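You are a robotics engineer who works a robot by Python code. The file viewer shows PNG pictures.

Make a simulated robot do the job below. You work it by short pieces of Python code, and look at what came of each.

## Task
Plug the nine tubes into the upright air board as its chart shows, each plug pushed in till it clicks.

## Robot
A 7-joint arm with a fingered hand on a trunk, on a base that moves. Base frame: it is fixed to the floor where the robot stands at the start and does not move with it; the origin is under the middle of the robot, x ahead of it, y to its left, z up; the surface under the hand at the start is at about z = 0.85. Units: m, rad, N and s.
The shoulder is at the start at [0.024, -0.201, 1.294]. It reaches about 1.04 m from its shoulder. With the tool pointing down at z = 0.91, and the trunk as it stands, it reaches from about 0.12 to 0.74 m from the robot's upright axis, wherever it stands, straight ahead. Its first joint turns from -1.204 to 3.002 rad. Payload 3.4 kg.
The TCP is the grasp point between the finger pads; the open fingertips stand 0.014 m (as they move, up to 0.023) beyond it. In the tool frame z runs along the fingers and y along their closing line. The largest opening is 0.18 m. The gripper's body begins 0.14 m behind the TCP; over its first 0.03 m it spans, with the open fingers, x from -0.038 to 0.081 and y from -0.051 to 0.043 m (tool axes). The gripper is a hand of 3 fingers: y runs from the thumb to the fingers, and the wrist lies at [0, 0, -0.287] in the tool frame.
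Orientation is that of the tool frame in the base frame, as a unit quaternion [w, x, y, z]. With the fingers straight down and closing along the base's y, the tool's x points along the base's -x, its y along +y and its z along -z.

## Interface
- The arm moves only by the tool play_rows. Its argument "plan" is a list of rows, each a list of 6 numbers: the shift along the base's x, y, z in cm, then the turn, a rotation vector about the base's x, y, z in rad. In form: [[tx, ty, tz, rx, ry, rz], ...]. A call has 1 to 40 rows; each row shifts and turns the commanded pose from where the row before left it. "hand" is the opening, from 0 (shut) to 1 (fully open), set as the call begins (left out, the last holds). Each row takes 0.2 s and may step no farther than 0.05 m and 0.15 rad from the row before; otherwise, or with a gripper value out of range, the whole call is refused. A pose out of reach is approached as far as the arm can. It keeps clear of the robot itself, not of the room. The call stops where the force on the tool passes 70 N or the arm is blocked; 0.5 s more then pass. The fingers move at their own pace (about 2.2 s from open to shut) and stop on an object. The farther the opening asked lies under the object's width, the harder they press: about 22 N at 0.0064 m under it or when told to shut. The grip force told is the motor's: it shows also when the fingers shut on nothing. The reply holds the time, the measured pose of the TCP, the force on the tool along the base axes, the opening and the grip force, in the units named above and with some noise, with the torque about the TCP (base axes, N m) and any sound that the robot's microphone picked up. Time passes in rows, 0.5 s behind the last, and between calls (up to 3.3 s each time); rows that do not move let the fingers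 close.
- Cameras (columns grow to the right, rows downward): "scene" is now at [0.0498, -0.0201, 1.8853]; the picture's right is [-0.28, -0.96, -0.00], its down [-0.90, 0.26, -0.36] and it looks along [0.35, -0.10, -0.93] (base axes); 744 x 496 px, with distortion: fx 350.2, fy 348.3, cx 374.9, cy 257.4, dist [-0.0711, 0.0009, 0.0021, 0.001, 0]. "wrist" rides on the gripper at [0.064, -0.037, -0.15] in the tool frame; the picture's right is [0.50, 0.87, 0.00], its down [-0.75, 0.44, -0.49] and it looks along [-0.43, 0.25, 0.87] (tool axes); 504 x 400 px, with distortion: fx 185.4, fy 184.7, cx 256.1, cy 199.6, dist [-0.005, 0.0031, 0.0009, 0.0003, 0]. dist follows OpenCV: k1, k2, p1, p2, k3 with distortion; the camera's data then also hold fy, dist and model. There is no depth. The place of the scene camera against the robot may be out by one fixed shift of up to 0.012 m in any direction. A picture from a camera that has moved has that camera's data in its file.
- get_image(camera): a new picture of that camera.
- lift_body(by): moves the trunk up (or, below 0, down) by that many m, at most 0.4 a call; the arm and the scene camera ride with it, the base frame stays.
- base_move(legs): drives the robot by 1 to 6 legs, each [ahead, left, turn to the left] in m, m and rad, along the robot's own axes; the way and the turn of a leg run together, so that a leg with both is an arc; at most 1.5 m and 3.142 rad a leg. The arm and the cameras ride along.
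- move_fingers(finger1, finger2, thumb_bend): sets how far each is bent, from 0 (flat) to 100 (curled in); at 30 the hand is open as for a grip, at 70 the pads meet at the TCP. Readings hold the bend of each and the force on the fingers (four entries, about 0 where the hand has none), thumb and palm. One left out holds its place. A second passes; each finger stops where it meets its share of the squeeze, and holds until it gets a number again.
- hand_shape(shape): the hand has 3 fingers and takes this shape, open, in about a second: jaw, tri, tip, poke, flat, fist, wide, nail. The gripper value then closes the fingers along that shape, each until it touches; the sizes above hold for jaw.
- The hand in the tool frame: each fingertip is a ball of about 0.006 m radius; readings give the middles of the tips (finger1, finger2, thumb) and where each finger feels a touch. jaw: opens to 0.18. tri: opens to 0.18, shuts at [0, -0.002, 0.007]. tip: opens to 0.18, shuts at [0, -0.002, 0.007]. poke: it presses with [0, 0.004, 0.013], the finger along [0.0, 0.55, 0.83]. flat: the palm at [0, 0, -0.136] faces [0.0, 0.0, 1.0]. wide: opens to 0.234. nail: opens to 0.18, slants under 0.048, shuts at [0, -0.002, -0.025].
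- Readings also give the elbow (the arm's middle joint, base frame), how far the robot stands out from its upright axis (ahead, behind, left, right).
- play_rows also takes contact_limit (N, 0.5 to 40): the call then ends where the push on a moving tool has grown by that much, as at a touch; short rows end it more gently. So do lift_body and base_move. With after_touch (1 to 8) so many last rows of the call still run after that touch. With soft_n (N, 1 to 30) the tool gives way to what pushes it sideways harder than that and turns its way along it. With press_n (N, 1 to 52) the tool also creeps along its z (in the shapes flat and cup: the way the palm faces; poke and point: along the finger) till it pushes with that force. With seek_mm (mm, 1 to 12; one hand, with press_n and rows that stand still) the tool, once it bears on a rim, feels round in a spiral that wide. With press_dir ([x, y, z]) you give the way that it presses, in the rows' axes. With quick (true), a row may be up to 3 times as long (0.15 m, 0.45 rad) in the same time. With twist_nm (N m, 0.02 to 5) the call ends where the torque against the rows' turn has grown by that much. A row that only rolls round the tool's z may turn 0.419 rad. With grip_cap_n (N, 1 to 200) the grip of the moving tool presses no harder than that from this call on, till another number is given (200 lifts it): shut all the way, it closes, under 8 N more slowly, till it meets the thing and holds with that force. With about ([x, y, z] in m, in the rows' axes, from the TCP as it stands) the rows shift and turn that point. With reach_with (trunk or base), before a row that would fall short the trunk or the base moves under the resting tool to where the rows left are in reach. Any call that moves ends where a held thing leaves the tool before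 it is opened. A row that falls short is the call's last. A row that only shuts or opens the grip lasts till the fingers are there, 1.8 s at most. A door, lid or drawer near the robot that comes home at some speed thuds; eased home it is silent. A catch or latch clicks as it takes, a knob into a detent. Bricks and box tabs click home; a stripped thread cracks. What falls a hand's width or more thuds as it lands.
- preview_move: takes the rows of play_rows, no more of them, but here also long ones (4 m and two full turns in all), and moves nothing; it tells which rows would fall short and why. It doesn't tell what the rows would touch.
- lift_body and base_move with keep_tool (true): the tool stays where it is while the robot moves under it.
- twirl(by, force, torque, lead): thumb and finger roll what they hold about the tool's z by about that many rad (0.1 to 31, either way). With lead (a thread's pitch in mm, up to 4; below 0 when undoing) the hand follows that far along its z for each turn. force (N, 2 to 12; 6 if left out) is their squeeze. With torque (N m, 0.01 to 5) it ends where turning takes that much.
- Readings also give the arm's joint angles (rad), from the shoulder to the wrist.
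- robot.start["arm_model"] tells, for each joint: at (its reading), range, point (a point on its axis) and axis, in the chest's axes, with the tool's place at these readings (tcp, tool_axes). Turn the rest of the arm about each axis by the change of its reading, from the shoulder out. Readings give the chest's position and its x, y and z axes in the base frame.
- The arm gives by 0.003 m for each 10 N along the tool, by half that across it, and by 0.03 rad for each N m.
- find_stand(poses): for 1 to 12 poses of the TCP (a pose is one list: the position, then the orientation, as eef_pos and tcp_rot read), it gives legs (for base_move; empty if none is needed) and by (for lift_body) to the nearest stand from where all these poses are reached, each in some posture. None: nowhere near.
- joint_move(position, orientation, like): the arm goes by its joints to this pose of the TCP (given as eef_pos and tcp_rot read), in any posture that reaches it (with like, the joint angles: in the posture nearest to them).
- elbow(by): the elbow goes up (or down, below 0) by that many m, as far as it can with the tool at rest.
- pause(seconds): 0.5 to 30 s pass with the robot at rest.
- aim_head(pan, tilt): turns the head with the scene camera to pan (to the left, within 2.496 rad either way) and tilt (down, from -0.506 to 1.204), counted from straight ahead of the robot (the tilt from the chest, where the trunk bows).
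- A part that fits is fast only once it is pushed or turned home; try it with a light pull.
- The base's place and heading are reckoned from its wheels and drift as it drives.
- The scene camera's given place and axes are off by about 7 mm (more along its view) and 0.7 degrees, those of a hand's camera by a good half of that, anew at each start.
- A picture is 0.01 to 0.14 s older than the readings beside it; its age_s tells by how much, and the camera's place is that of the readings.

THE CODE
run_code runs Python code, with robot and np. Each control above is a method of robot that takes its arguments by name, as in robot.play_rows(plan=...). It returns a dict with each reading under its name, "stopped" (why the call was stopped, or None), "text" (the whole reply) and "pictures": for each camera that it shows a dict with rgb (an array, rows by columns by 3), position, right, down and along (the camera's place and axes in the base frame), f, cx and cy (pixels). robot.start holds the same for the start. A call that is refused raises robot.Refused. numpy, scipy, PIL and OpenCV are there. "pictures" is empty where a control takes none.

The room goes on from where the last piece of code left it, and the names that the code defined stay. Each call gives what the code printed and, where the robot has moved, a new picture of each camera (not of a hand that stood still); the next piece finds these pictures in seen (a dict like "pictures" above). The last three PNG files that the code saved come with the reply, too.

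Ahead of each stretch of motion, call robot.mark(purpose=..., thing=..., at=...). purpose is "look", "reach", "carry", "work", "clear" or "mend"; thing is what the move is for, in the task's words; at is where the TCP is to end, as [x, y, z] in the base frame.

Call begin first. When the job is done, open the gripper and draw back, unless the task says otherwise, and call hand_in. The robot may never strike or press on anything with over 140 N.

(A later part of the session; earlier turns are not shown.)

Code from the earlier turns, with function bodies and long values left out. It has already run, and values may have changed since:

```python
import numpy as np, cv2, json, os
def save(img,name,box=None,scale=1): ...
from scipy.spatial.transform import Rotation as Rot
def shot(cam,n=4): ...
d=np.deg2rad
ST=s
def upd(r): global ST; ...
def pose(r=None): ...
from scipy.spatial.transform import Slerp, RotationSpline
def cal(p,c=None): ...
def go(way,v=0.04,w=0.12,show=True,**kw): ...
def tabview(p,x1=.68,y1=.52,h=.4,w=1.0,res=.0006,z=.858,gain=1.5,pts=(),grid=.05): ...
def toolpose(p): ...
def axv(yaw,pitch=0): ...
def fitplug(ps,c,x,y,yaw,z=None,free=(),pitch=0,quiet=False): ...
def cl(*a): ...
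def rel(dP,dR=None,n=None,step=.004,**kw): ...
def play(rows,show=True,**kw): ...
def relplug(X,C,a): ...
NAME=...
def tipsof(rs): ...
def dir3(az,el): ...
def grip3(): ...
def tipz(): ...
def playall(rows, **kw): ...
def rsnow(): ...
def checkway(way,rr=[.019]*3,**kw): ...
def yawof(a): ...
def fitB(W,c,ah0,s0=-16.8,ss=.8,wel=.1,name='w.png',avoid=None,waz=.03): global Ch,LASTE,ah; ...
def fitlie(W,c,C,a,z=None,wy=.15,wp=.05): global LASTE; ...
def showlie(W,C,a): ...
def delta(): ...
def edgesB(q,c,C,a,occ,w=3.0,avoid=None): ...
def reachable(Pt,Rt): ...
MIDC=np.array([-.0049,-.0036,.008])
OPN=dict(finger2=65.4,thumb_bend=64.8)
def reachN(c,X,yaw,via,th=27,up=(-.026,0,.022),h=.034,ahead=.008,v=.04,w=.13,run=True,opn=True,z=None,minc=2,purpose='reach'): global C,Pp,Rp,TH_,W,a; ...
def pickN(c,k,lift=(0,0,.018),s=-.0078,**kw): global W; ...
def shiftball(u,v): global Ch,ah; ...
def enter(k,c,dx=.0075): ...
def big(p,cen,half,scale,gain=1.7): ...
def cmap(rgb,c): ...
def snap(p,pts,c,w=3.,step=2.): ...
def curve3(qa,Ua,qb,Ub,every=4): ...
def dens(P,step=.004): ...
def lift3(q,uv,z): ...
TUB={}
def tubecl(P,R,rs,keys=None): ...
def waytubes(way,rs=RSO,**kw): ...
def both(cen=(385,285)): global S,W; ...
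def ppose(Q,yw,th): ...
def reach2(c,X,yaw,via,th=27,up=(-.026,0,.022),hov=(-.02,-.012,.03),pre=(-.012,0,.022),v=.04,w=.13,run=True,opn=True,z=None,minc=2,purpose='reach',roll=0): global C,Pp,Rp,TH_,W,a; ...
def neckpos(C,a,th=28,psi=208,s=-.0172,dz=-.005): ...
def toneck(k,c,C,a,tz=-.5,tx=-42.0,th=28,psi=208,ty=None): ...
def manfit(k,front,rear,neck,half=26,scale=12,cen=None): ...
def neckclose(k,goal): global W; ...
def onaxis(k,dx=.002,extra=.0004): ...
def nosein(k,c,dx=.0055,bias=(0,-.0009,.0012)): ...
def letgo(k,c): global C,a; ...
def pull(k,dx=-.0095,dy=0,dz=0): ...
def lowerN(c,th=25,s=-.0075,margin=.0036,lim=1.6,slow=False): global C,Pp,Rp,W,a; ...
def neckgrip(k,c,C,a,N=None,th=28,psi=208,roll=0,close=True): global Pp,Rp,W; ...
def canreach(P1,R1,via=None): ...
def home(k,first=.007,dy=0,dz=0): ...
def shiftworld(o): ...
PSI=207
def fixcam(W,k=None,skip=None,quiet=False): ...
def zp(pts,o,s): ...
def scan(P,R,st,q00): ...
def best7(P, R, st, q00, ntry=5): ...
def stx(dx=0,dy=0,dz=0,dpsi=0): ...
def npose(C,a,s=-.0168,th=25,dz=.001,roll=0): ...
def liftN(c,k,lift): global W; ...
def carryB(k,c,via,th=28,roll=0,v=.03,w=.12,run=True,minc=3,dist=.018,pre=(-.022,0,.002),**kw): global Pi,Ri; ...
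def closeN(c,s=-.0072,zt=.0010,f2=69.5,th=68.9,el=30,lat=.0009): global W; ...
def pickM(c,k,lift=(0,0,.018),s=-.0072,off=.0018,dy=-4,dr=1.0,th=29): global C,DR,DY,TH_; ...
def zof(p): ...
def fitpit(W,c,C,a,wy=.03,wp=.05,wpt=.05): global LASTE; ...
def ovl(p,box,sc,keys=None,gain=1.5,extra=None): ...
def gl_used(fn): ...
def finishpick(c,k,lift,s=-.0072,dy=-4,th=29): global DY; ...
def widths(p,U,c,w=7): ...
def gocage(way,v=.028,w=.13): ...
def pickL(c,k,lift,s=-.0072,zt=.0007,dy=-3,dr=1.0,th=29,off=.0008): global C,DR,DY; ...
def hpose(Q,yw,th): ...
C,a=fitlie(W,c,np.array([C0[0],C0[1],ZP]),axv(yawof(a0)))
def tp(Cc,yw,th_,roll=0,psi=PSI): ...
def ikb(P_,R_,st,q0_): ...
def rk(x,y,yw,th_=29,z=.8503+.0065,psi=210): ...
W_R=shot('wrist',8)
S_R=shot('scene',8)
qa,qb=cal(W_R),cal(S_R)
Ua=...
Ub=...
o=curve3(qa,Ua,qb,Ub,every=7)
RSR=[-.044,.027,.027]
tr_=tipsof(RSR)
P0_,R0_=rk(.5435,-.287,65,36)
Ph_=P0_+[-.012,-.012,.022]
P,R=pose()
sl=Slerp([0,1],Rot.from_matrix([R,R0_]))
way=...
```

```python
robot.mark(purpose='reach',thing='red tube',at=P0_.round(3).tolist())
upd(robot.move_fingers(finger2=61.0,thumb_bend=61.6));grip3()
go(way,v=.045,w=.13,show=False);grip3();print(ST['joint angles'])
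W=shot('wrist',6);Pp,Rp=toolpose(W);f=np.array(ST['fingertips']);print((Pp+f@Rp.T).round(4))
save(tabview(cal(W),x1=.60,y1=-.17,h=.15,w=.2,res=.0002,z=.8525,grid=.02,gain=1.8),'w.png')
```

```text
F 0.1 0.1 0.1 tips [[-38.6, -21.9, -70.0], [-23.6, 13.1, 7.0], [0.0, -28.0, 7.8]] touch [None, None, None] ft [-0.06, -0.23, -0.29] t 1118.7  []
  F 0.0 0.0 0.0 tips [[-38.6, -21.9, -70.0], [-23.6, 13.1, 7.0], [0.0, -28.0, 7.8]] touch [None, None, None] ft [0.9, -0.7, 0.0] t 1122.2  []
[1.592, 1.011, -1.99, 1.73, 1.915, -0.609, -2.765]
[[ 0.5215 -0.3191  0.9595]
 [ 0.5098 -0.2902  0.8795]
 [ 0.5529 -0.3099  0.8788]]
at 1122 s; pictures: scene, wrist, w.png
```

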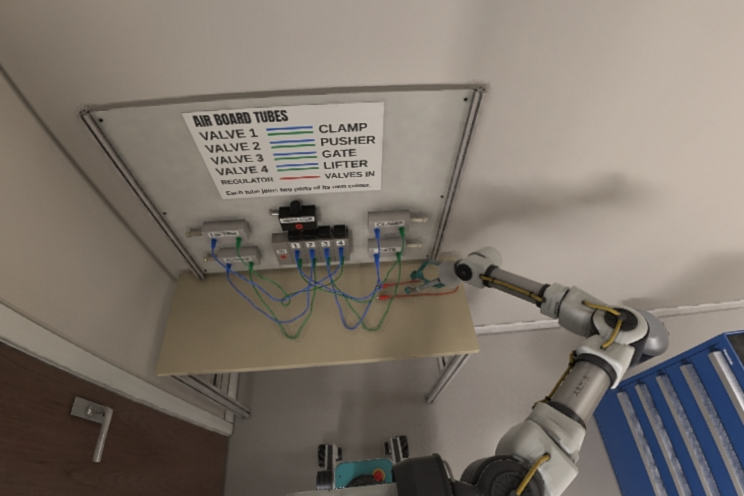

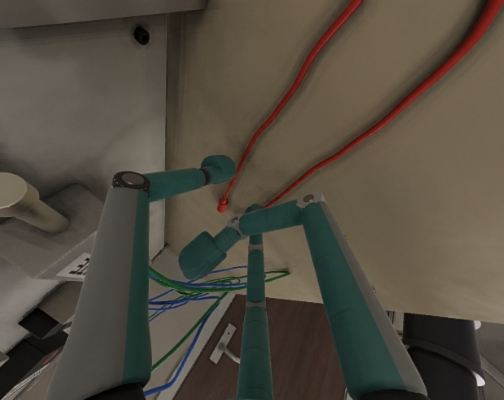

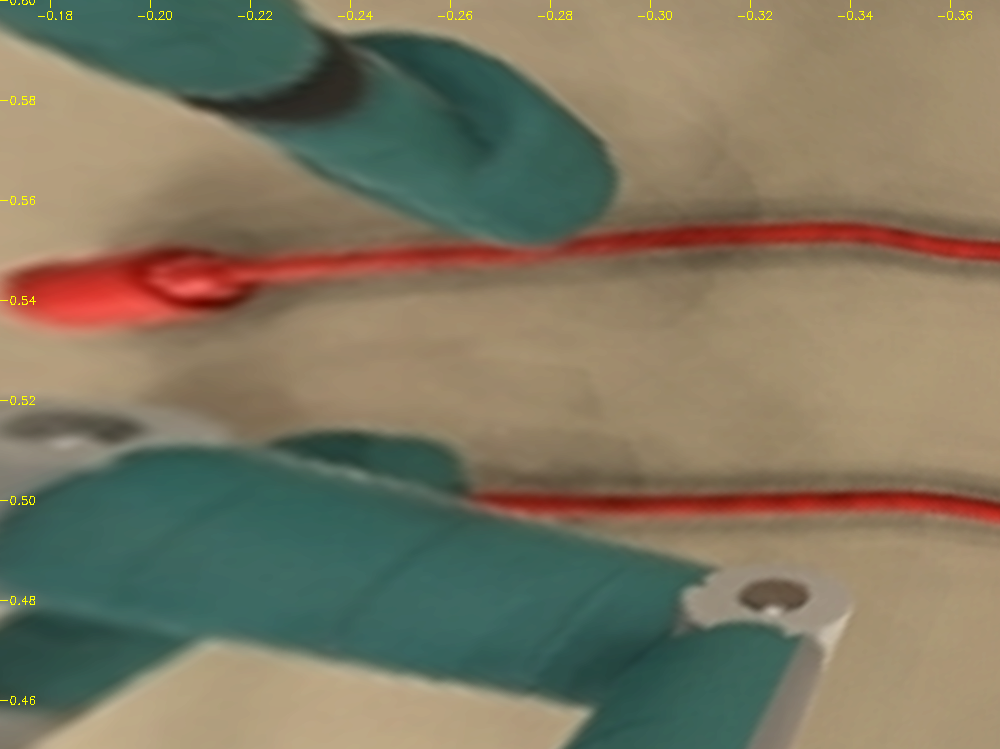

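```python
P,R=pose();f=np.array(ST['fingertips']);mt=(f[1]+f[2])/2
Rt=R0_.copy();tz=(f@Rt.T)[:,2];roll_=-(tz[1]-tz[2])/.0474;Rt=Rot.from_rotvec(roll_*axv(65)).as_matrix()@Rt;print(np.rad2deg(roll_),(f@Rt.T)[:,2])
Pt=np.array([.5432,-.288,.8503+.0076+.004])-Rt@mt;dP=Pt-P;dR=Rot.from_matrix(Rt@R.T).as_rotvec();print(dP,cl(Pt,Rt,rsnow()))
play(rel(dP*[.5,.5,.25],dR*.5,n=1)+rel(dP*[.4,.4,.4],dR*.5,n=1)+rel(dP*[.1,.1,.35],n=1),show=False)
play(rel([0,0,-.008],n=10),contact_limit=1.5,show=False);grip3();tipz()
P,R=pose();print((P+np.array(ST['fingertips'])@R.T).round(4))
W=shot('wrist',6);save(big(W,(240,195),(70,60),6),'w.png')
```

```text
-0.7028994587472364 [0.0827 0.0022 0.0022]
[ 0.0127  0.0125 -0.016 ] G 12.0 #57
  F 0.0 0.9 0.1 tips [[-38.6, -21.9, -70.0], [-23.0, 13.0, 6.9], [0.0, -28.0, 7.8]] touch [None, [-21.8, 16.8, 14.7], None] ft [0.5, 0.9, 1.0] t 1125.3 stopped in row 9: the force on the tool changed by as much as was asked; the commanded pose now lies on the row's line, as far along as the tool got []
  tip heights (eef) [89.1  8.5  8.6]
[[ 0.5335 -0.3041  0.9394]
 [ 0.5223 -0.2767  0.8588]
 [ 0.5655 -0.2954  0.8589]]
origin 170 135 scale 6
at 1125 s; pictures: scene, wrist, w.png
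```

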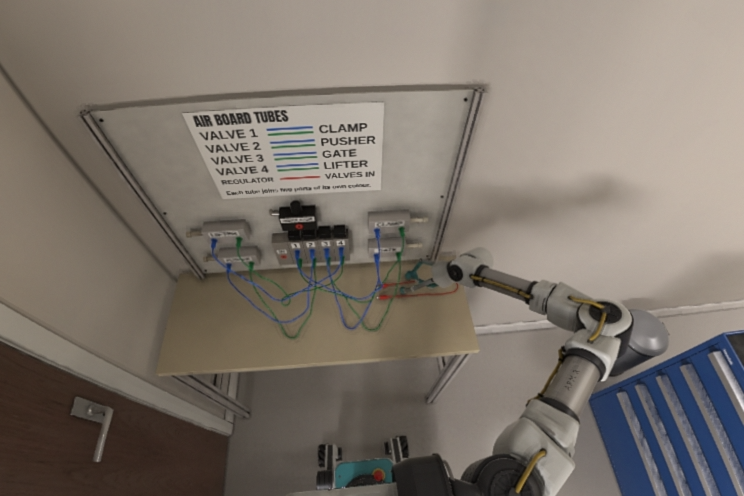

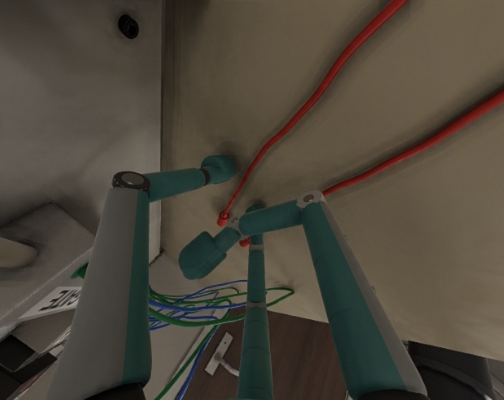

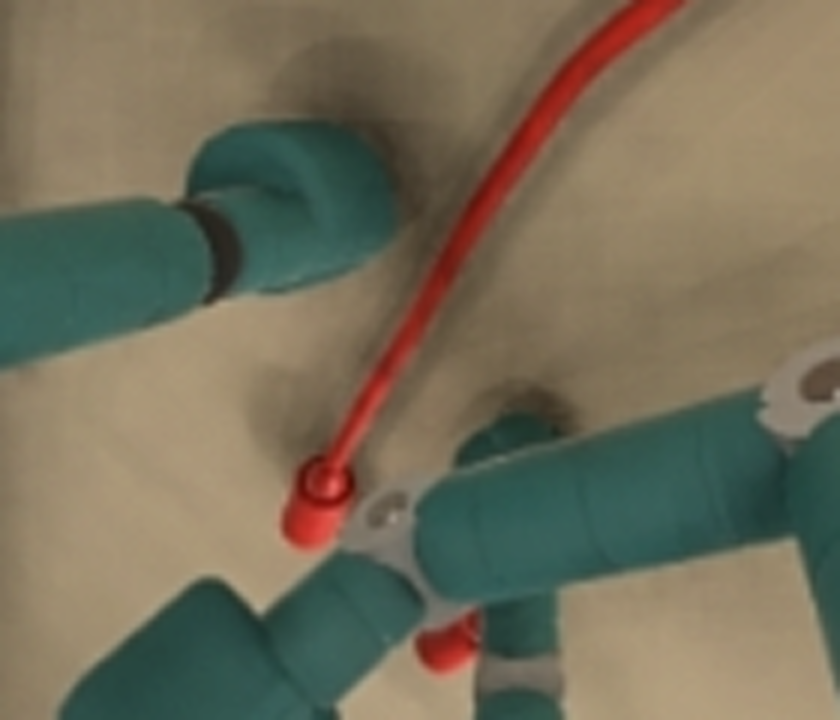

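```python
robot.mark(purpose='work',thing='rake the red tube out from under the fitted tubes',at=[.35,-.34,.856])
rows=rel([-.004,-.0005,0],n=1)+rel([-.008,-.0015,0],n=1)+rel([-.072,-.018,0],n=6)+rel([-.008,-.002,0],n=1)
play(rows,show=False,press_n=1.2,press_dir=[0,0,-1]);grip3();tipz()
P,R=pose();print((P+np.array(ST['fingertips'])@R.T).round(4))
S=shot('scene',6);save(tabview(cal(S),x1=.64,y1=-.1,h=.37,w=.42,res=.0005,z=.853),'s.png')
```

```text
F 0.0 1.6 0.0 tips [[-38.6, -21.9, -70.0], [-22.0, 18.1, 5.4], [0.0, -28.0, 7.8]] touch [None, [-19.2, 20.6, 12.6], None] ft [0.9, -1.0, 2.1] t 1127.8  []
  tip heights (eef) [87.9  6.4  7.4]
[[ 0.4418 -0.3272  0.9382]
 [ 0.4255 -0.3015  0.8567]
 [ 0.4738 -0.3185  0.8577]]
at 1128 s; pictures: scene, wrist, s.png
```

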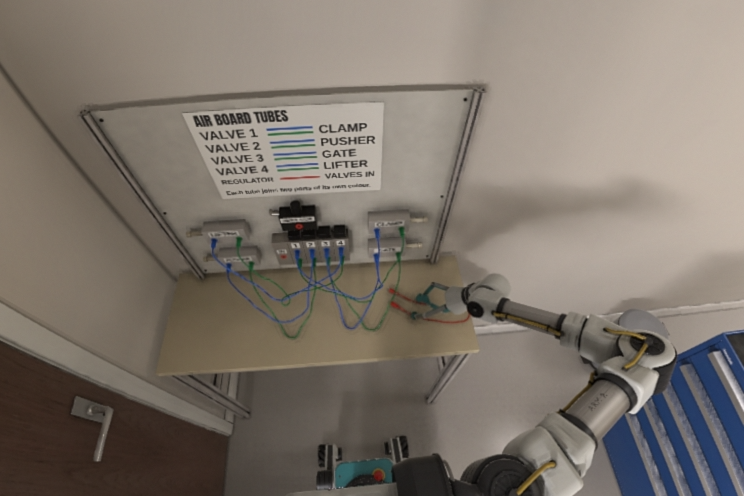

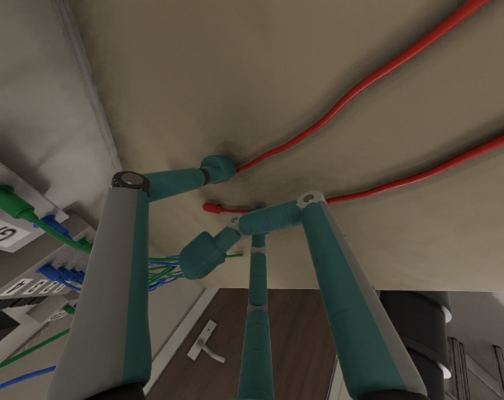

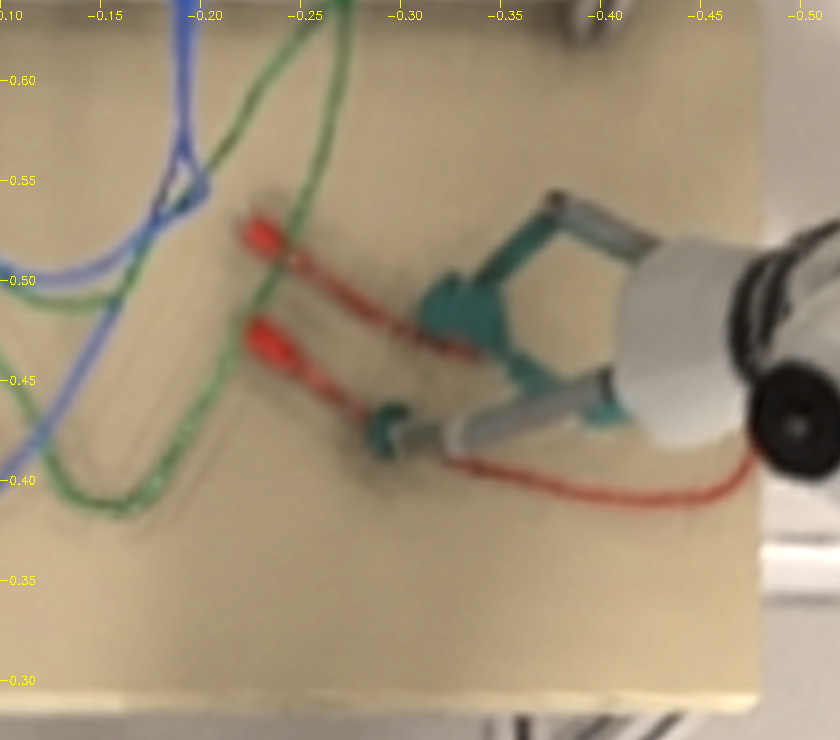

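```python
P,R=pose()
way=[(P+[.014,.014,.001],R),(P+[.026,.032,.0012],R),(P+[.008,.034,.001],R),(P+[-.04,.022,.0005],R),(P+[-.095,.008,.0003],R)]
ok=checkway(way,rsnow(),v=.016,w=.1);waytubes(way,rsnow(),v=.016,w=.1)
if ok>5:
    go(way,v=.016,w=.1,show=False);grip3();tipz()
    P,R=pose();print((P+np.array(ST['fingertips'])@R.T).round(4))
    S=shot('scene',6);save(tabview(cal(S),x1=.64,y1=-.1,h=.37,w=.42,res=.0005,z=.853),'s.png')
```

```text
way: 13 rows, least clearance tGg 56.6 #0 at row 3 | every row is in reach
  tubes {}
  F 0.0 1.1 0.1 tips [[-38.6, -21.9, -70.0], [-22.9, 12.0, 8.1], [0.4, -26.2, 7.5]] touch [None, [-22.2, 15.8, 14.8], None] ft [-0.4, -0.3, 0.7] t 1128.6 stopped in row 2: the held thing left the tool; the commanded pose is now the measured one []
  tip heights (eef) [88.5  7.1  7.5]
[[ 0.4405 -0.3278  0.9388]
 [ 0.4306 -0.2999  0.8574]
 [ 0.4707 -0.3197  0.8578]]
at 1129 s; pictures: scene, wrist, s.png
```

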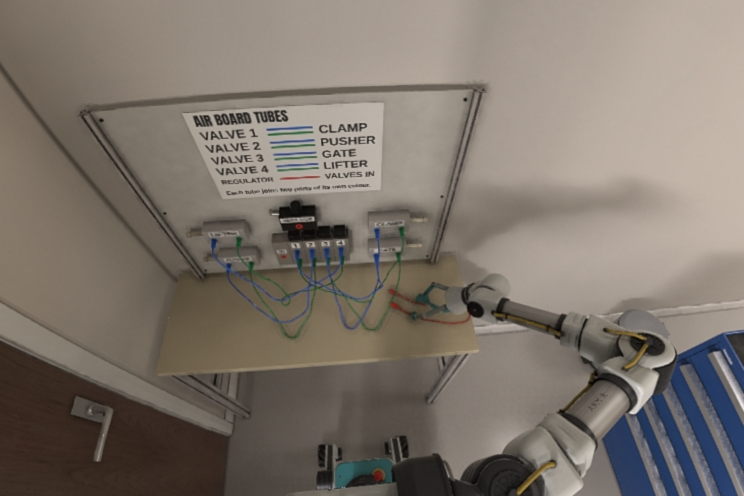

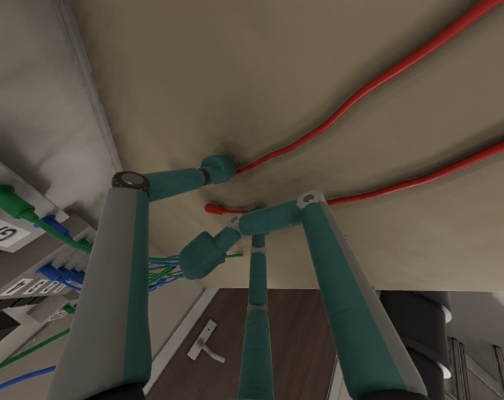

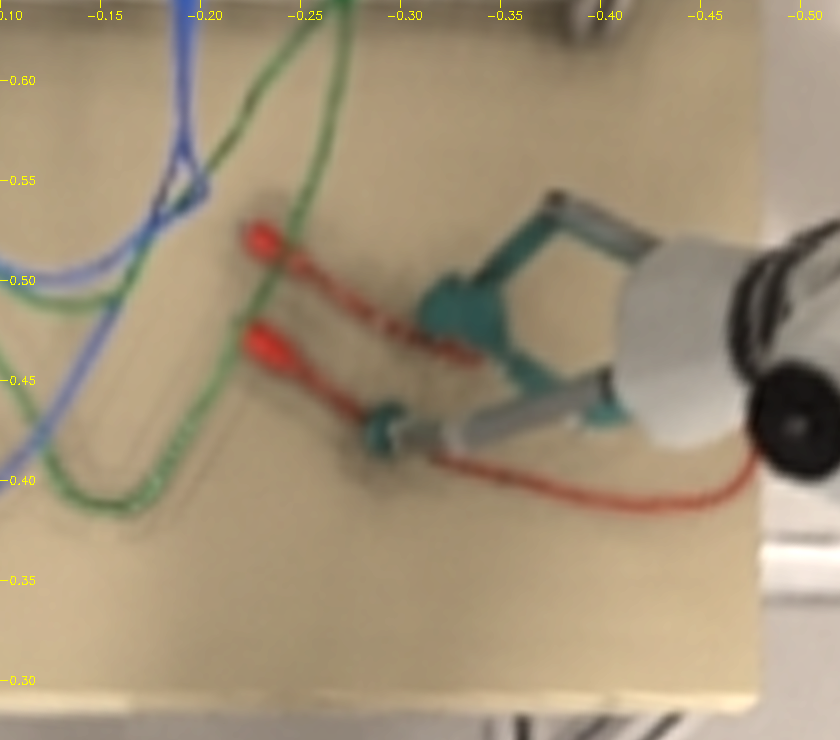

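```python
P,R=pose()
way=[(P+[.012,.013,.0018],R),(P+[.026,.033,.0018],R),(P+[.008,.035,.0013],R),(P+[-.04,.023,.0008],R),(P+[-.095,.009,.0006],R)]
gocage(way,v=.016,w=.1);tipz()
P,R=pose();print((P+np.array(ST['fingertips'])@R.T).round(4))
S=shot('scene',6);save(tabview(cal(S),x1=.64,y1=-.1,h=.37,w=.42,res=.0005,z=.853),'s.png')
```

```text
flicker, going on
  F 0.0 0.0 0.0 tips [[-38.6, -21.9, -70.0], [-22.6, 12.8, 6.7], [0.4, -26.2, 7.5]] touch [None, None, None] ft [-0.2, 0.6, 0.7] t 1132.9  []
  tip heights (eef) [88.4  7.7  7.4]
[[ 0.3458 -0.3186  0.9387]
 [ 0.3349 -0.2918  0.858 ]
 [ 0.3761 -0.3106  0.8577]]
at 1133 s; pictures: scene, wrist, s.png
```

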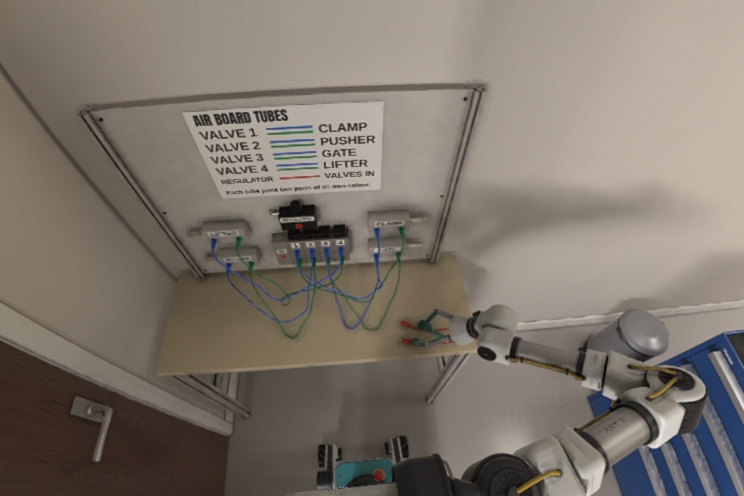

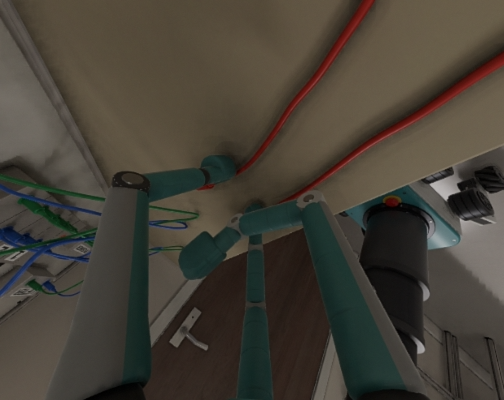

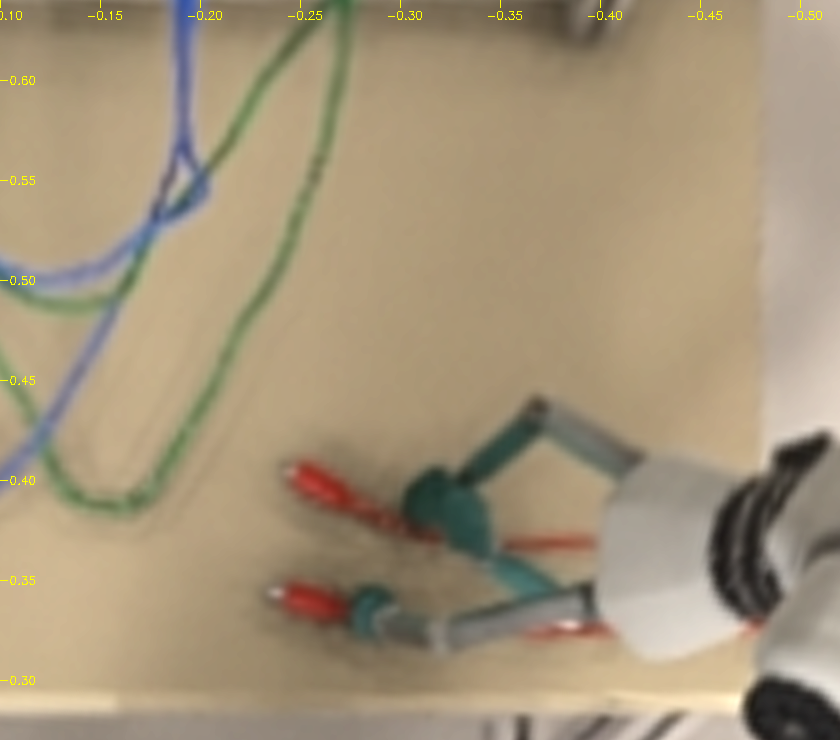

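```python
k,c='Ir','r';print(NAME[k],NAME['Rr'])
reach2(c,(.396,-.259),62,[],th=29,hov=(-.022,-.006,.026),pre=None,up=(.004,0,.012),v=.03,opn=False,run=False)
```

```text
VALVES IN red REGULATOR red
  way: 5 rows, least clearance tGg 95.1 #55 at row 4 | every row is in reach
  tubes {}
  at hover tGg 95.1 #55 at pick tGg 88.2 #55 {}
NOT RUN
at 1133 s; pictures: scene, wrist
```

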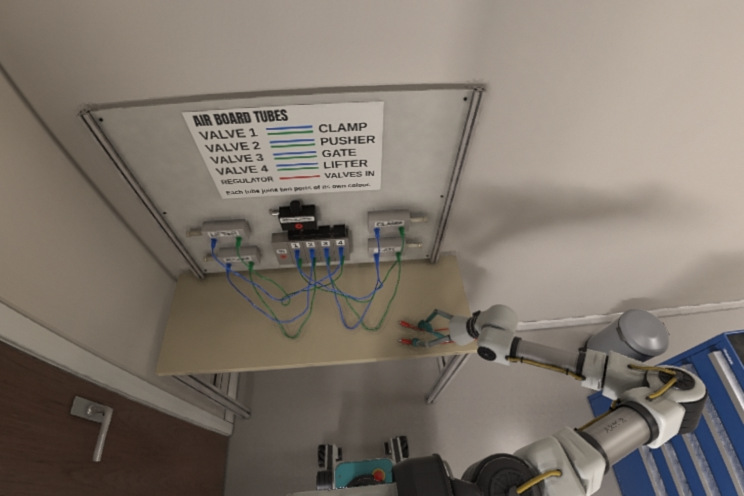

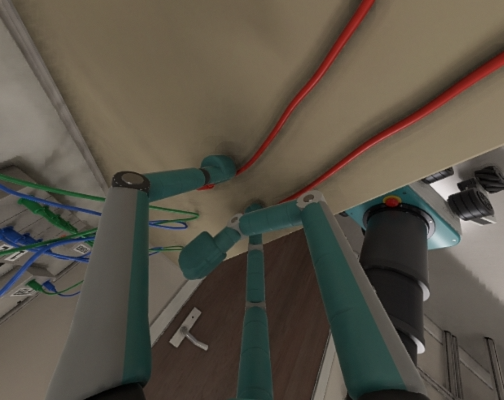

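```python
reach2(c,(.396,-.259),62,[],th=29,hov=(-.022,-.005,.022),pre=None,up=(.005,.002,.011),v=.03,opn=False)
upd(robot.move_fingers(**OPN));grip3()
W=shot('wrist',6);Pp,Rp=toolpose(W);C,a=fitlie(W,c,C,a,wy=.03);showlie(W,C,a)
```

```text
way: 5 rows, least clearance tGg 95.6 #55 at row 4 | every row is in reach
  tubes {}
  at hover tGg 95.6 #55 at pick tGg 88.2 #55 {}
  F 0.1 0.1 0.0 tips [[-38.6, -21.9, -70.0], [-22.6, 12.8, 6.7], [0.4, -26.2, 7.5]] touch [None, None, None] ft [0.1, -0.8, -0.5] t 1134.1 stopped in row 4: the held thing left the tool; the commanded pose is now the measured one []
[1.58, 1.365, -2.149, 2.258, 1.314, -0.522, -2.344]
lying [ 394.2 -258.5   69. ] n 26 rms 0.06
  F 0.1 0.0 0.0 tips [[-38.6, -21.9, -70.0], [-14.4, 8.8, 7.1], [0.0, -20.2, 7.1]] touch [None, None, None] ft [-0.03, 0.21, -0.09] t 1135.0  []
few edges
lying [ 394.2 -258.5   69. ] n 0 rms 0.00
at 1135 s; pictures: scene, wrist, w.png
```

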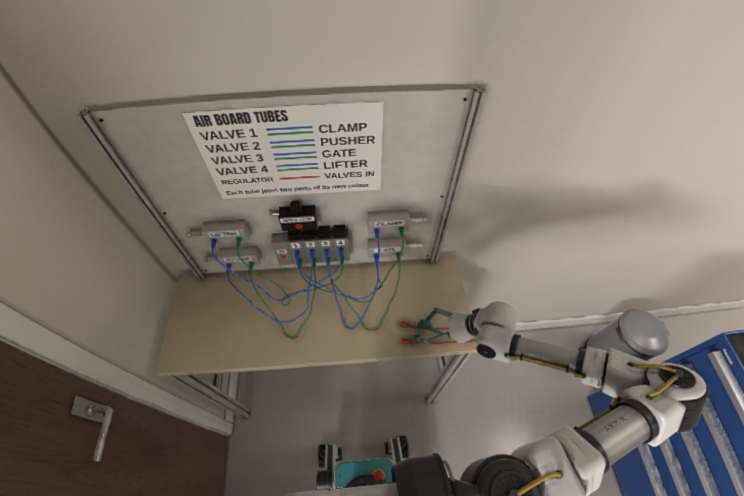

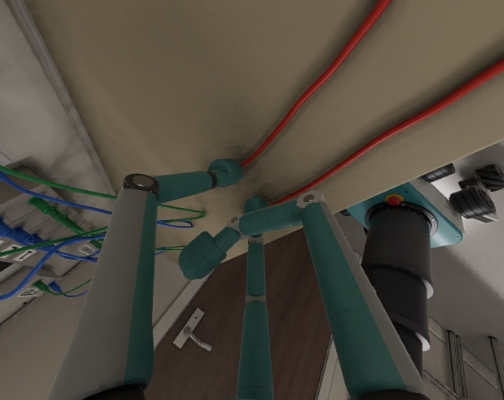

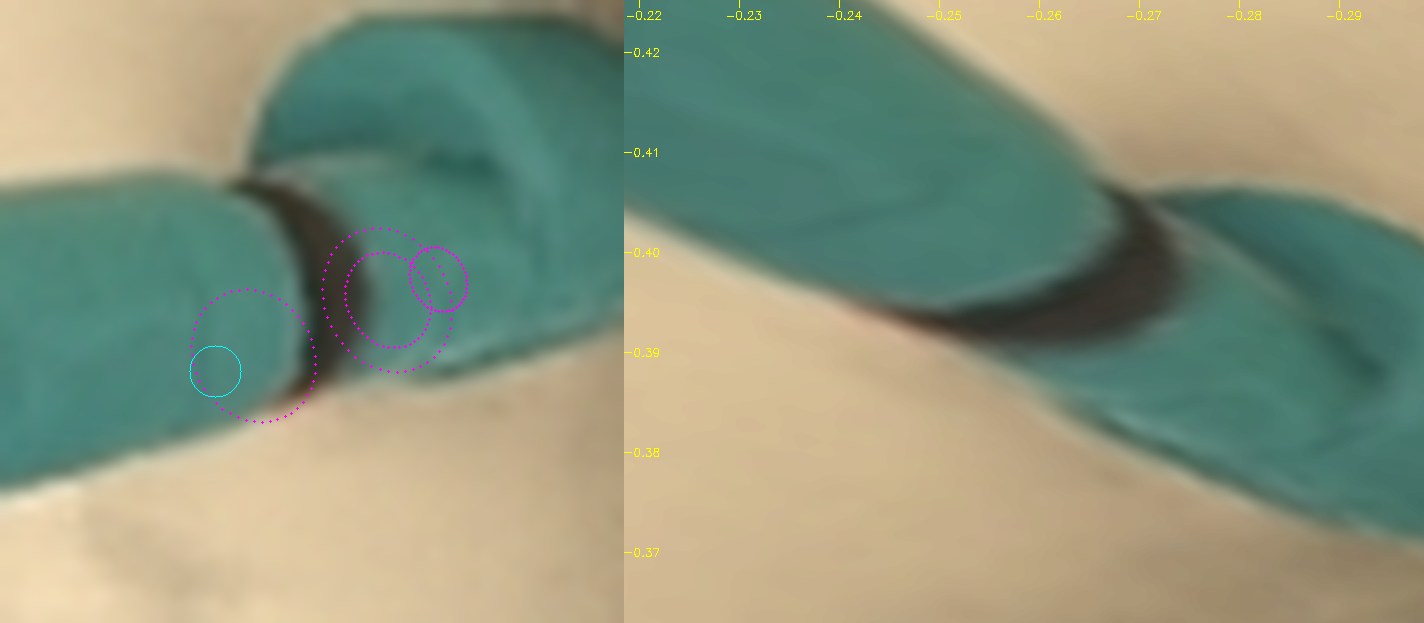

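```python
S=shot('scene',8);Cs,as_=fitplug([S],c,.396,-.259,64);Cf,af=fitplug([S],c,.338,-.256,76);print(pose()[0],(Pp+np.array(ST['fingertips'])@Rp.T).round(4))
reach2(c,Cs[:2],yawof(as_),[],th=29,hov=(-.022,-.005,.022),pre=None,up=None,v=.03,opn=False)
```

```text
plug {'x': 395.7, 'y': -257.7, 'yaw': 69.9} rms 0.064 146
plug {'x': 338.5, 'y': -255.8, 'yaw': 81.1} rms 0.085 155
[ 0.3532 -0.3124  0.8662] [[ 0.3517 -0.3166  0.9481]
 [ 0.3459 -0.2969  0.8641]
 [ 0.3759 -0.3092  0.8656]]
  way: 4 rows, least clearance tGg 85.2 #55 at row 3 | every row is in reach
  tubes {}
  at hover tGg 85.2 #55 at pick tGg 80.2 #55 {}
  F 0.1 0.0 0.1 tips [[-38.6, -21.9, -70.0], [-14.4, 8.8, 7.1], [0.0, -20.2, 7.1]] touch [None, None, None] ft [-0.1, -0.4, -0.3] t 1136.2  []
[1.644, 1.194, -2.087, 2.182, 1.436, -0.691, -2.302]
lying [ 395.1 -257.5   69.5] n 70 rms 0.21
at 1136 s; pictures: scene, wrist, w.png
```

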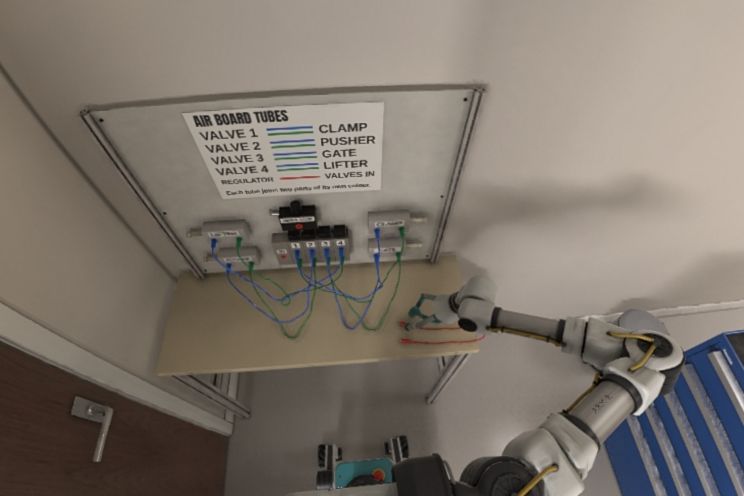

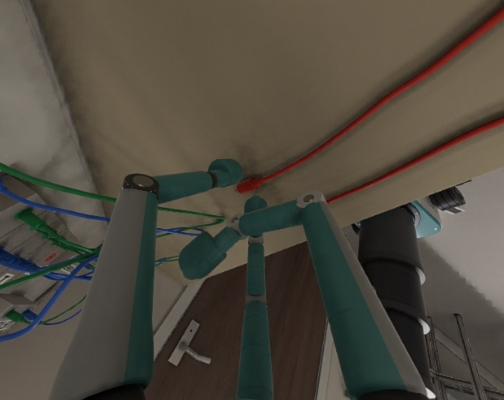

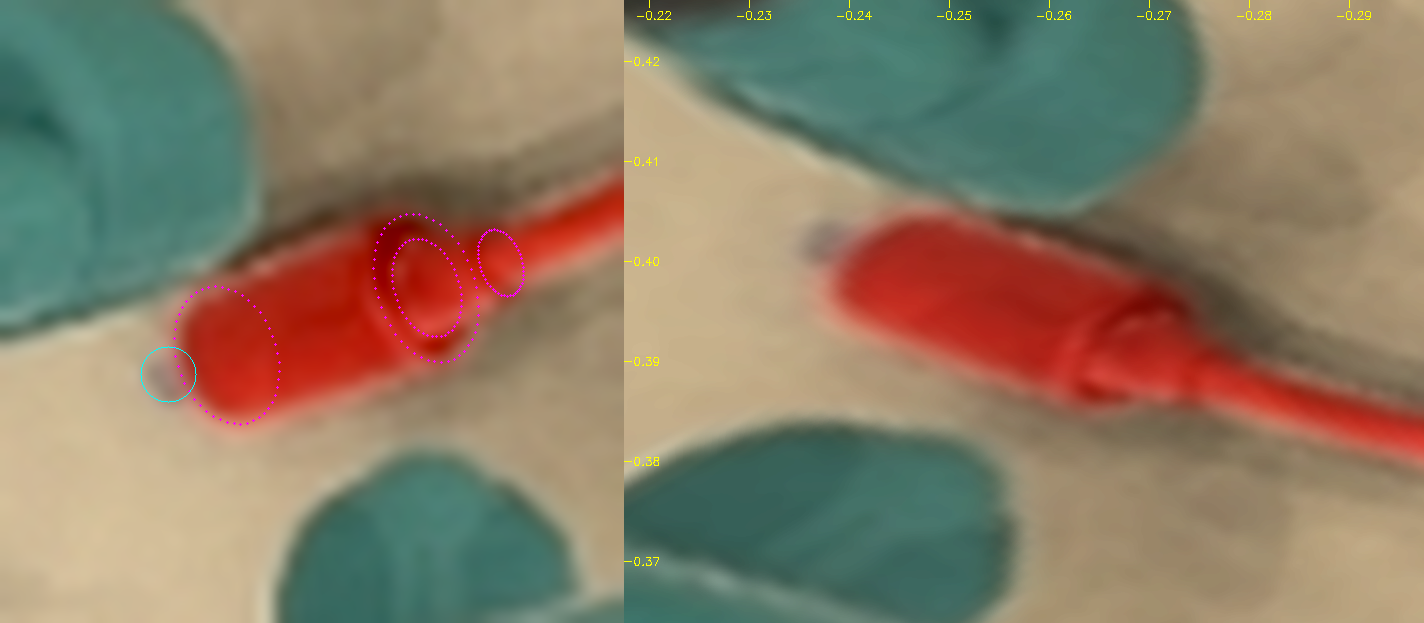

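```python
ok=pickL(c,k,lift=(0,.002,.018));print(ok)
```

```text
move [ -2.7  16.8 -17.2] [ 0.4  1.1 -3.2] tGg 82.4 #55
  F 0.0 0.1 0.9 tips [[-38.6, -21.9, -70.0], [-14.4, 8.8, 7.1], [0.0, -20.2, 7.1]] touch [None, None, [3.5, -21.9, 15.0]] ft [-0.1, -0.1, 1.4] t 1139.5 stopped in row 8: the force on the tool changed by as much as was asked; the commanded pose now lies on the row's line, as far along as the tool got []
  tip heights (eef) [94.   9.6  9.2]
  touch z corr 0.4
lying [ 395.5 -259.7   69.3] n 79 rms 0.30
  tips rel plug [[-2.3, 16.0, 1.2], [-3.4, -16.3, 0.9]] closed mid [-5.0, 0.8, -1.1]
  shift [-0.9 -2.   2.2]
  F 0.0 10.1 8.0 tips [[-38.6, -21.9, -70.0], [-9.2, 7.3, 9.0], [0.0, -13.2, 8.3]] touch [None, [-6.5, 5.3, 11.0], [-1.3, -7.7, 9.2]] ft [0.15, 0.0, 1.66] t 1141.7  []
  tip heights (eef) [96.2  8.2  8.9]
[100.0, 68.0, 68.0]
inhand az 203.3 el 30.1 pinch at [-7.6  1.3  0.2] ball [-25.  -11.7  24. ] n 37 rms 0.24
  contact offset: forward -0.4 down 1.9 | tips apart 22.5 touches apart 14.1
  F 0.0 8.5 8.1 tips [[-38.6, -21.9, -70.0], [-7.9, 7.4, 9.0], [-0.4, -11.1, 7.2]] touch [None, [-6.8, 3.9, 9.5], [-0.9, -8.8, 8.7]] ft [0.5, 0.4, 0.2] t 1142.9  []
inhand az 201.9 el 32.2 pinch at [-6.2  0.6  0.3] ball [-23.9 -11.2  23.2] n 36 rms 0.20
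  contact offset: forward 0.5 down 0.9 | tips apart 20.0 touches apart 14.0
True
at 1143 s; pictures: scene, wrist, w.png
```

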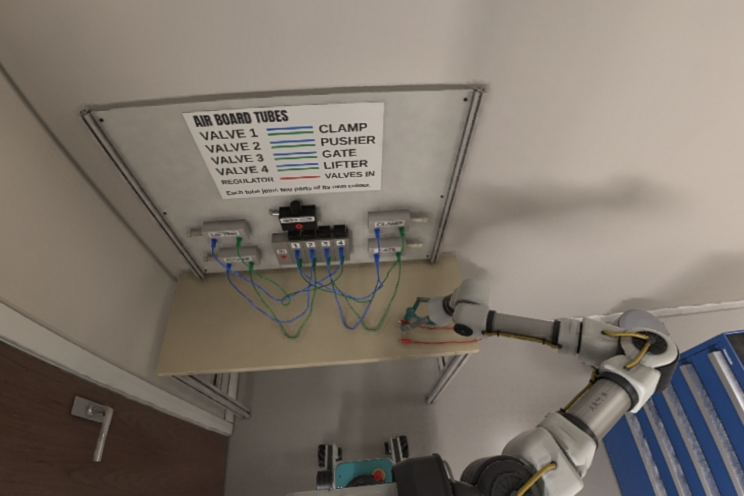

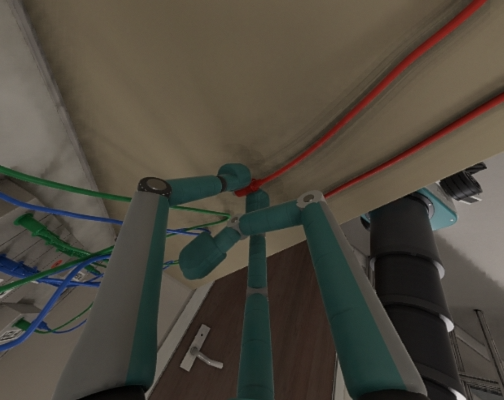

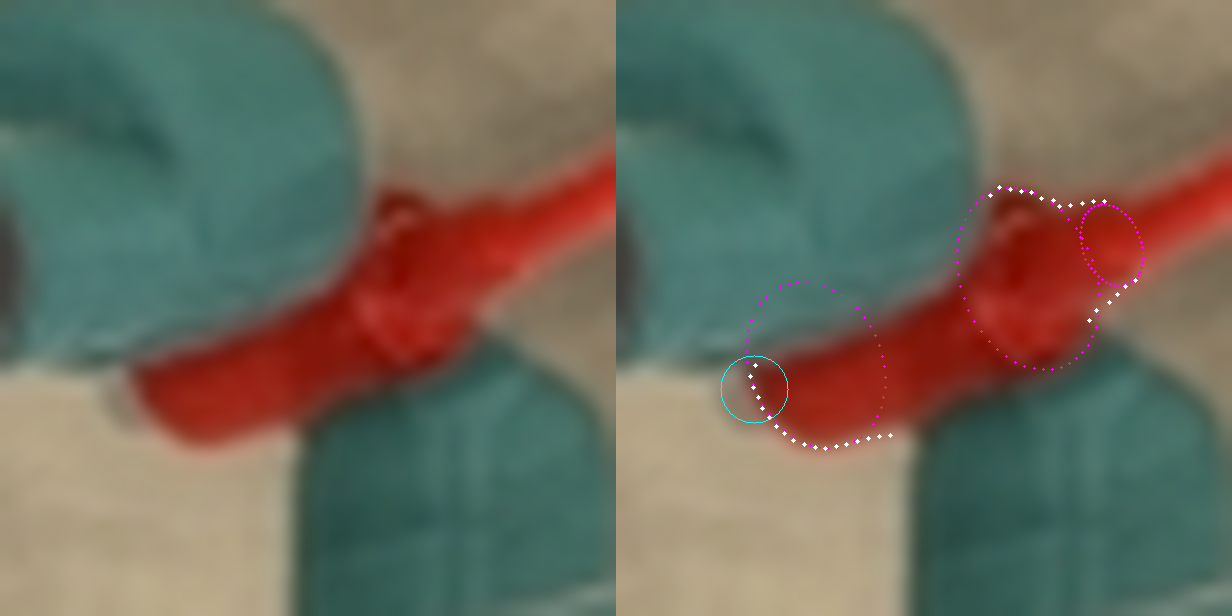

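```python
upd(robot.pause(seconds=.5));grip3();delta();print(ST['bend'])
```

```text
F 0.1 8.6 8.1 tips [[-38.6, -21.9, -70.0], [-7.9, 7.4, 9.0], [-0.4, -11.1, 7.2]] touch [None, [-5.9, 4.4, 9.4], [-1.4, -7.9, 8.8]] ft [-0.06, 0.69, -0.13] t 1143.4  []
  contact offset: forward 0.1 down 1.1 | tips apart 20.0 touches apart 13.1
[100.0, 68.0, 68.0]
at 1143 s; pictures: scene, wrist
```

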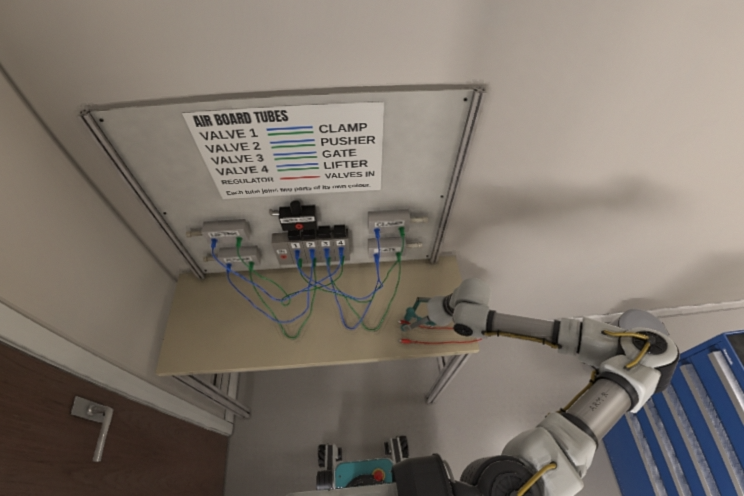

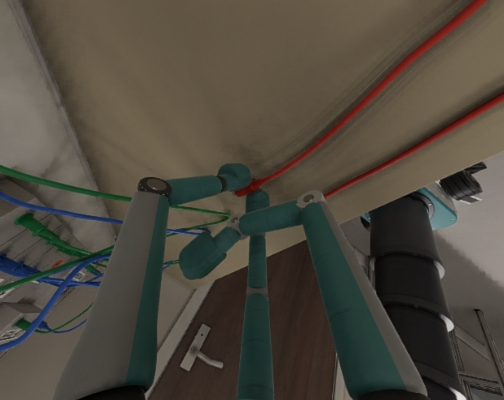

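```python
r=robot.get_image(camera='wrist');print([k_ for k_ in r.keys()]);print(r['text'][:900])
```

```text
['stopped', 'text', 'taken', 'pictures']
taken
at 1143 s; pictures: none, as the robot has not moved
```

```python
for i in range(3):
    upd(robot.pause(seconds=.5));delta()
grip3()
```

```text
contact offset: forward -0.3 down 1.0 | tips apart 20.0 touches apart 13.2
  contact offset: forward -0.3 down 1.3 | tips apart 20.0 touches apart 13.3
  contact offset: forward 0.2 down 0.8 | tips apart 20.0 touches apart 12.6
  F 0.1 8.7 8.1 tips [[-38.6, -21.9, -70.0], [-7.9, 7.4, 9.0], [-0.4, -11.1, 7.2]] touch [None, [-6.1, 3.1, 8.6], [-1.0, -8.4, 9.2]] ft [-0.11, -0.05, -0.26] t 1145.0  []
at 1145 s; pictures: scene, wrist
```

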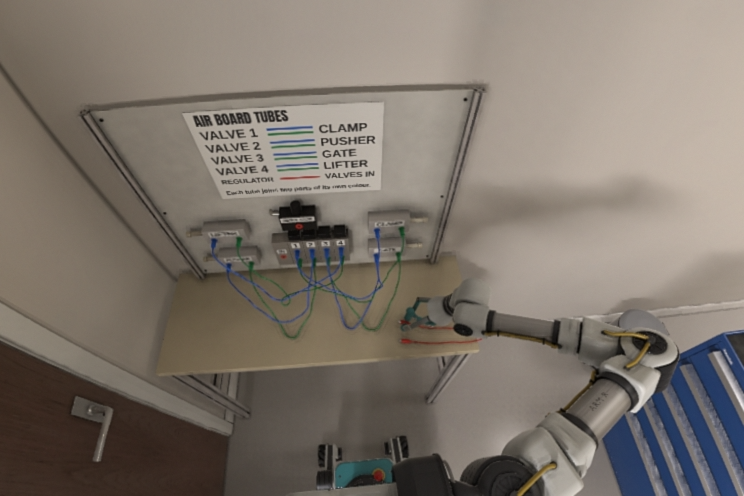

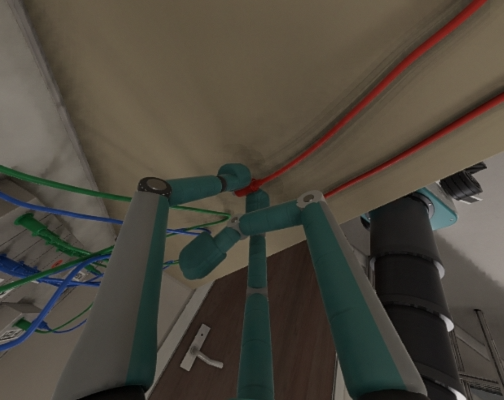

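```python
P,R=pose()
robot.mark(purpose='mend',thing='red tube plug: deeper pinch',at=(P+[0,0,-.019]).round(3).tolist())
playall(rel([0,0,-.012],n=2)+rel([0,0,-.0055],n=2));grip3();tipz()
upd(robot.move_fingers(finger2=66.2,thumb_bend=65.8));grip3();tipz()
W=shot('wrist',6);Pp,Rp=toolpose(W);C,a=fitlie(W,c,C+[0,.002,0],a,wy=.03);f=np.array(ST['fingertips'])
print('  tips rel plug',relplug(Pp+f[1:]@Rp.T,C,a).tolist(),'closed mid',relplug(Pp+Rp@MIDC,C,a).tolist());showlie(W,C,a)
```

```text
F 0.0 9.7 8.4 tips [[-38.6, -21.9, -70.0], [-7.9, 7.4, 9.0], [0.6, -11.5, 6.9]] touch [None, [-6.0, 4.0, 10.4], [-0.9, -8.9, 8.0]] ft [-0.5, 0.6, 0.7] t 1146.0  []
  tip heights (eef) [94.5  5.8  7.8]
  F 0.0 0.0 0.1 tips [[-38.6, -21.9, -70.0], [-12.5, 8.2, 8.5], [0.3, -17.9, 6.8]] touch [None, None, None] ft [0.21, -0.19, 0.44] t 1147.0  []
  tip heights (eef) [94.3  7.9  9.2]
lying [ 396.3 -259.    73. ] n 68 rms 0.36
  tips rel plug [[-1.8, 16.8, 0.7], [-5.4, -12.0, 1.9]] closed mid [-4.8, 3.1, 0.2]
at 1147 s; pictures: scene, wrist, w.png
```

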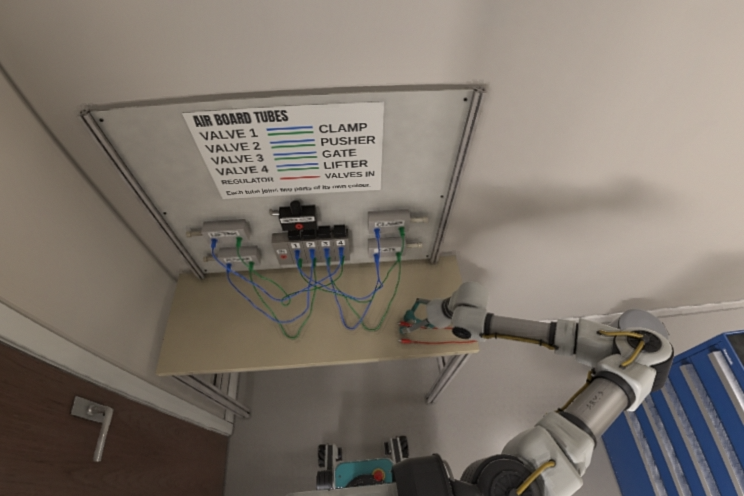

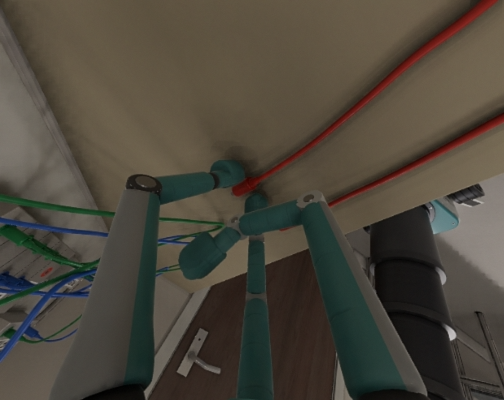

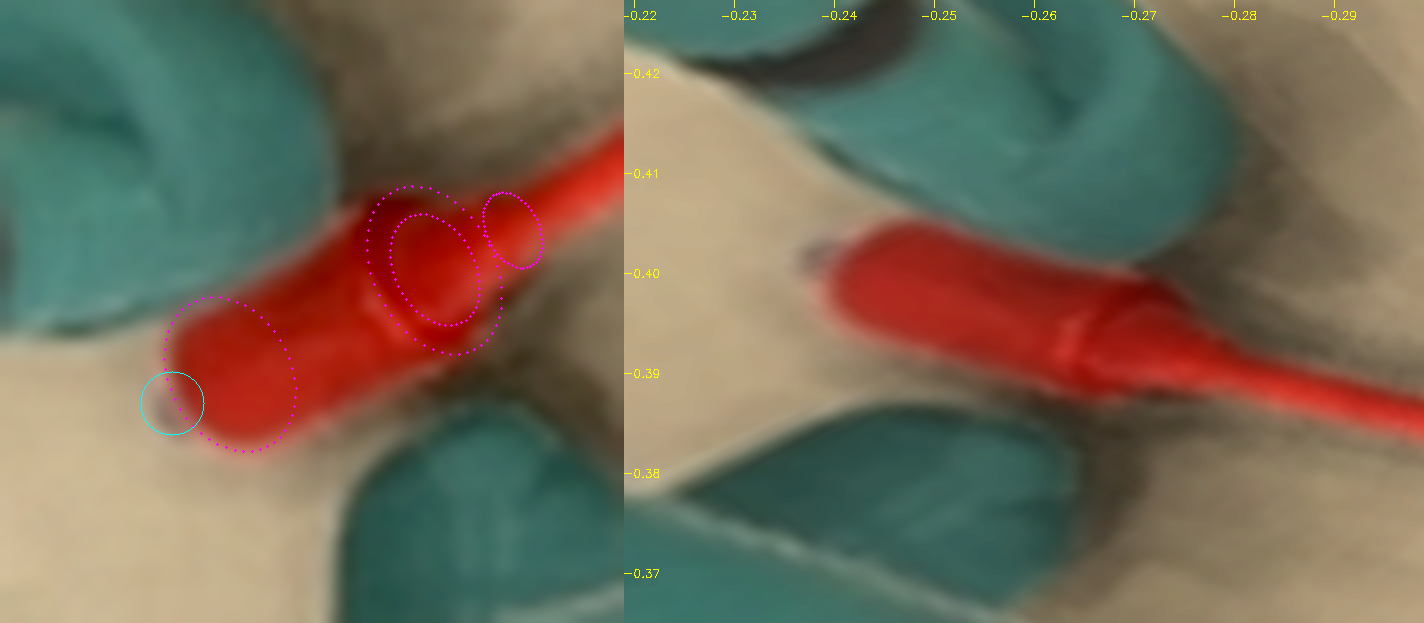

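```python
l=np.cross([0,0,1],a);dM=-.0021*a-.002*l+[0,0,.0005];dR=np.array([0,0,d(3)]);R2=Rot.from_rotvec(dR).as_matrix()@Rp;dP=dM+Rp@MIDC-R2@MIDC
play(rel(dP,dR,n=2),show=False);tipz()
upd(robot.move_fingers(finger2=69.5,thumb_bend=68.9));grip3();tipz()
W=shot('wrist',6);fitB(W,c,dir3(PSI-3,29),s0=-7.2,ss=.25,wel=.1);delta()
F=ST['finger forces']
if min(F[1],F[4])>7.5: liftN(c,k,(0,.002,.018))
```

```text
tip heights (eef) [96.6 10.3 11.4]
  F 0.0 7.4 7.5 tips [[-38.6, -21.9, -70.0], [-7.7, 6.7, 8.7], [0.8, -11.0, 7.6]] touch [None, [-6.4, 3.6, 9.1], [-0.6, -7.0, 8.6]] ft [0.03, 0.25, 1.42] t 1149.0  []
  tip heights (eef) [97.   8.7  9.5]
inhand az 200.3 el 31.6 pinch at [-7.4  1.4  0.3] ball [-24.6 -11.   23.3] n 38 rms 0.43
  contact offset: forward 0.3 down 0.7 | tips apart 19.7 touches apart 12.1
at 1149 s; pictures: scene, wrist, w.png
```

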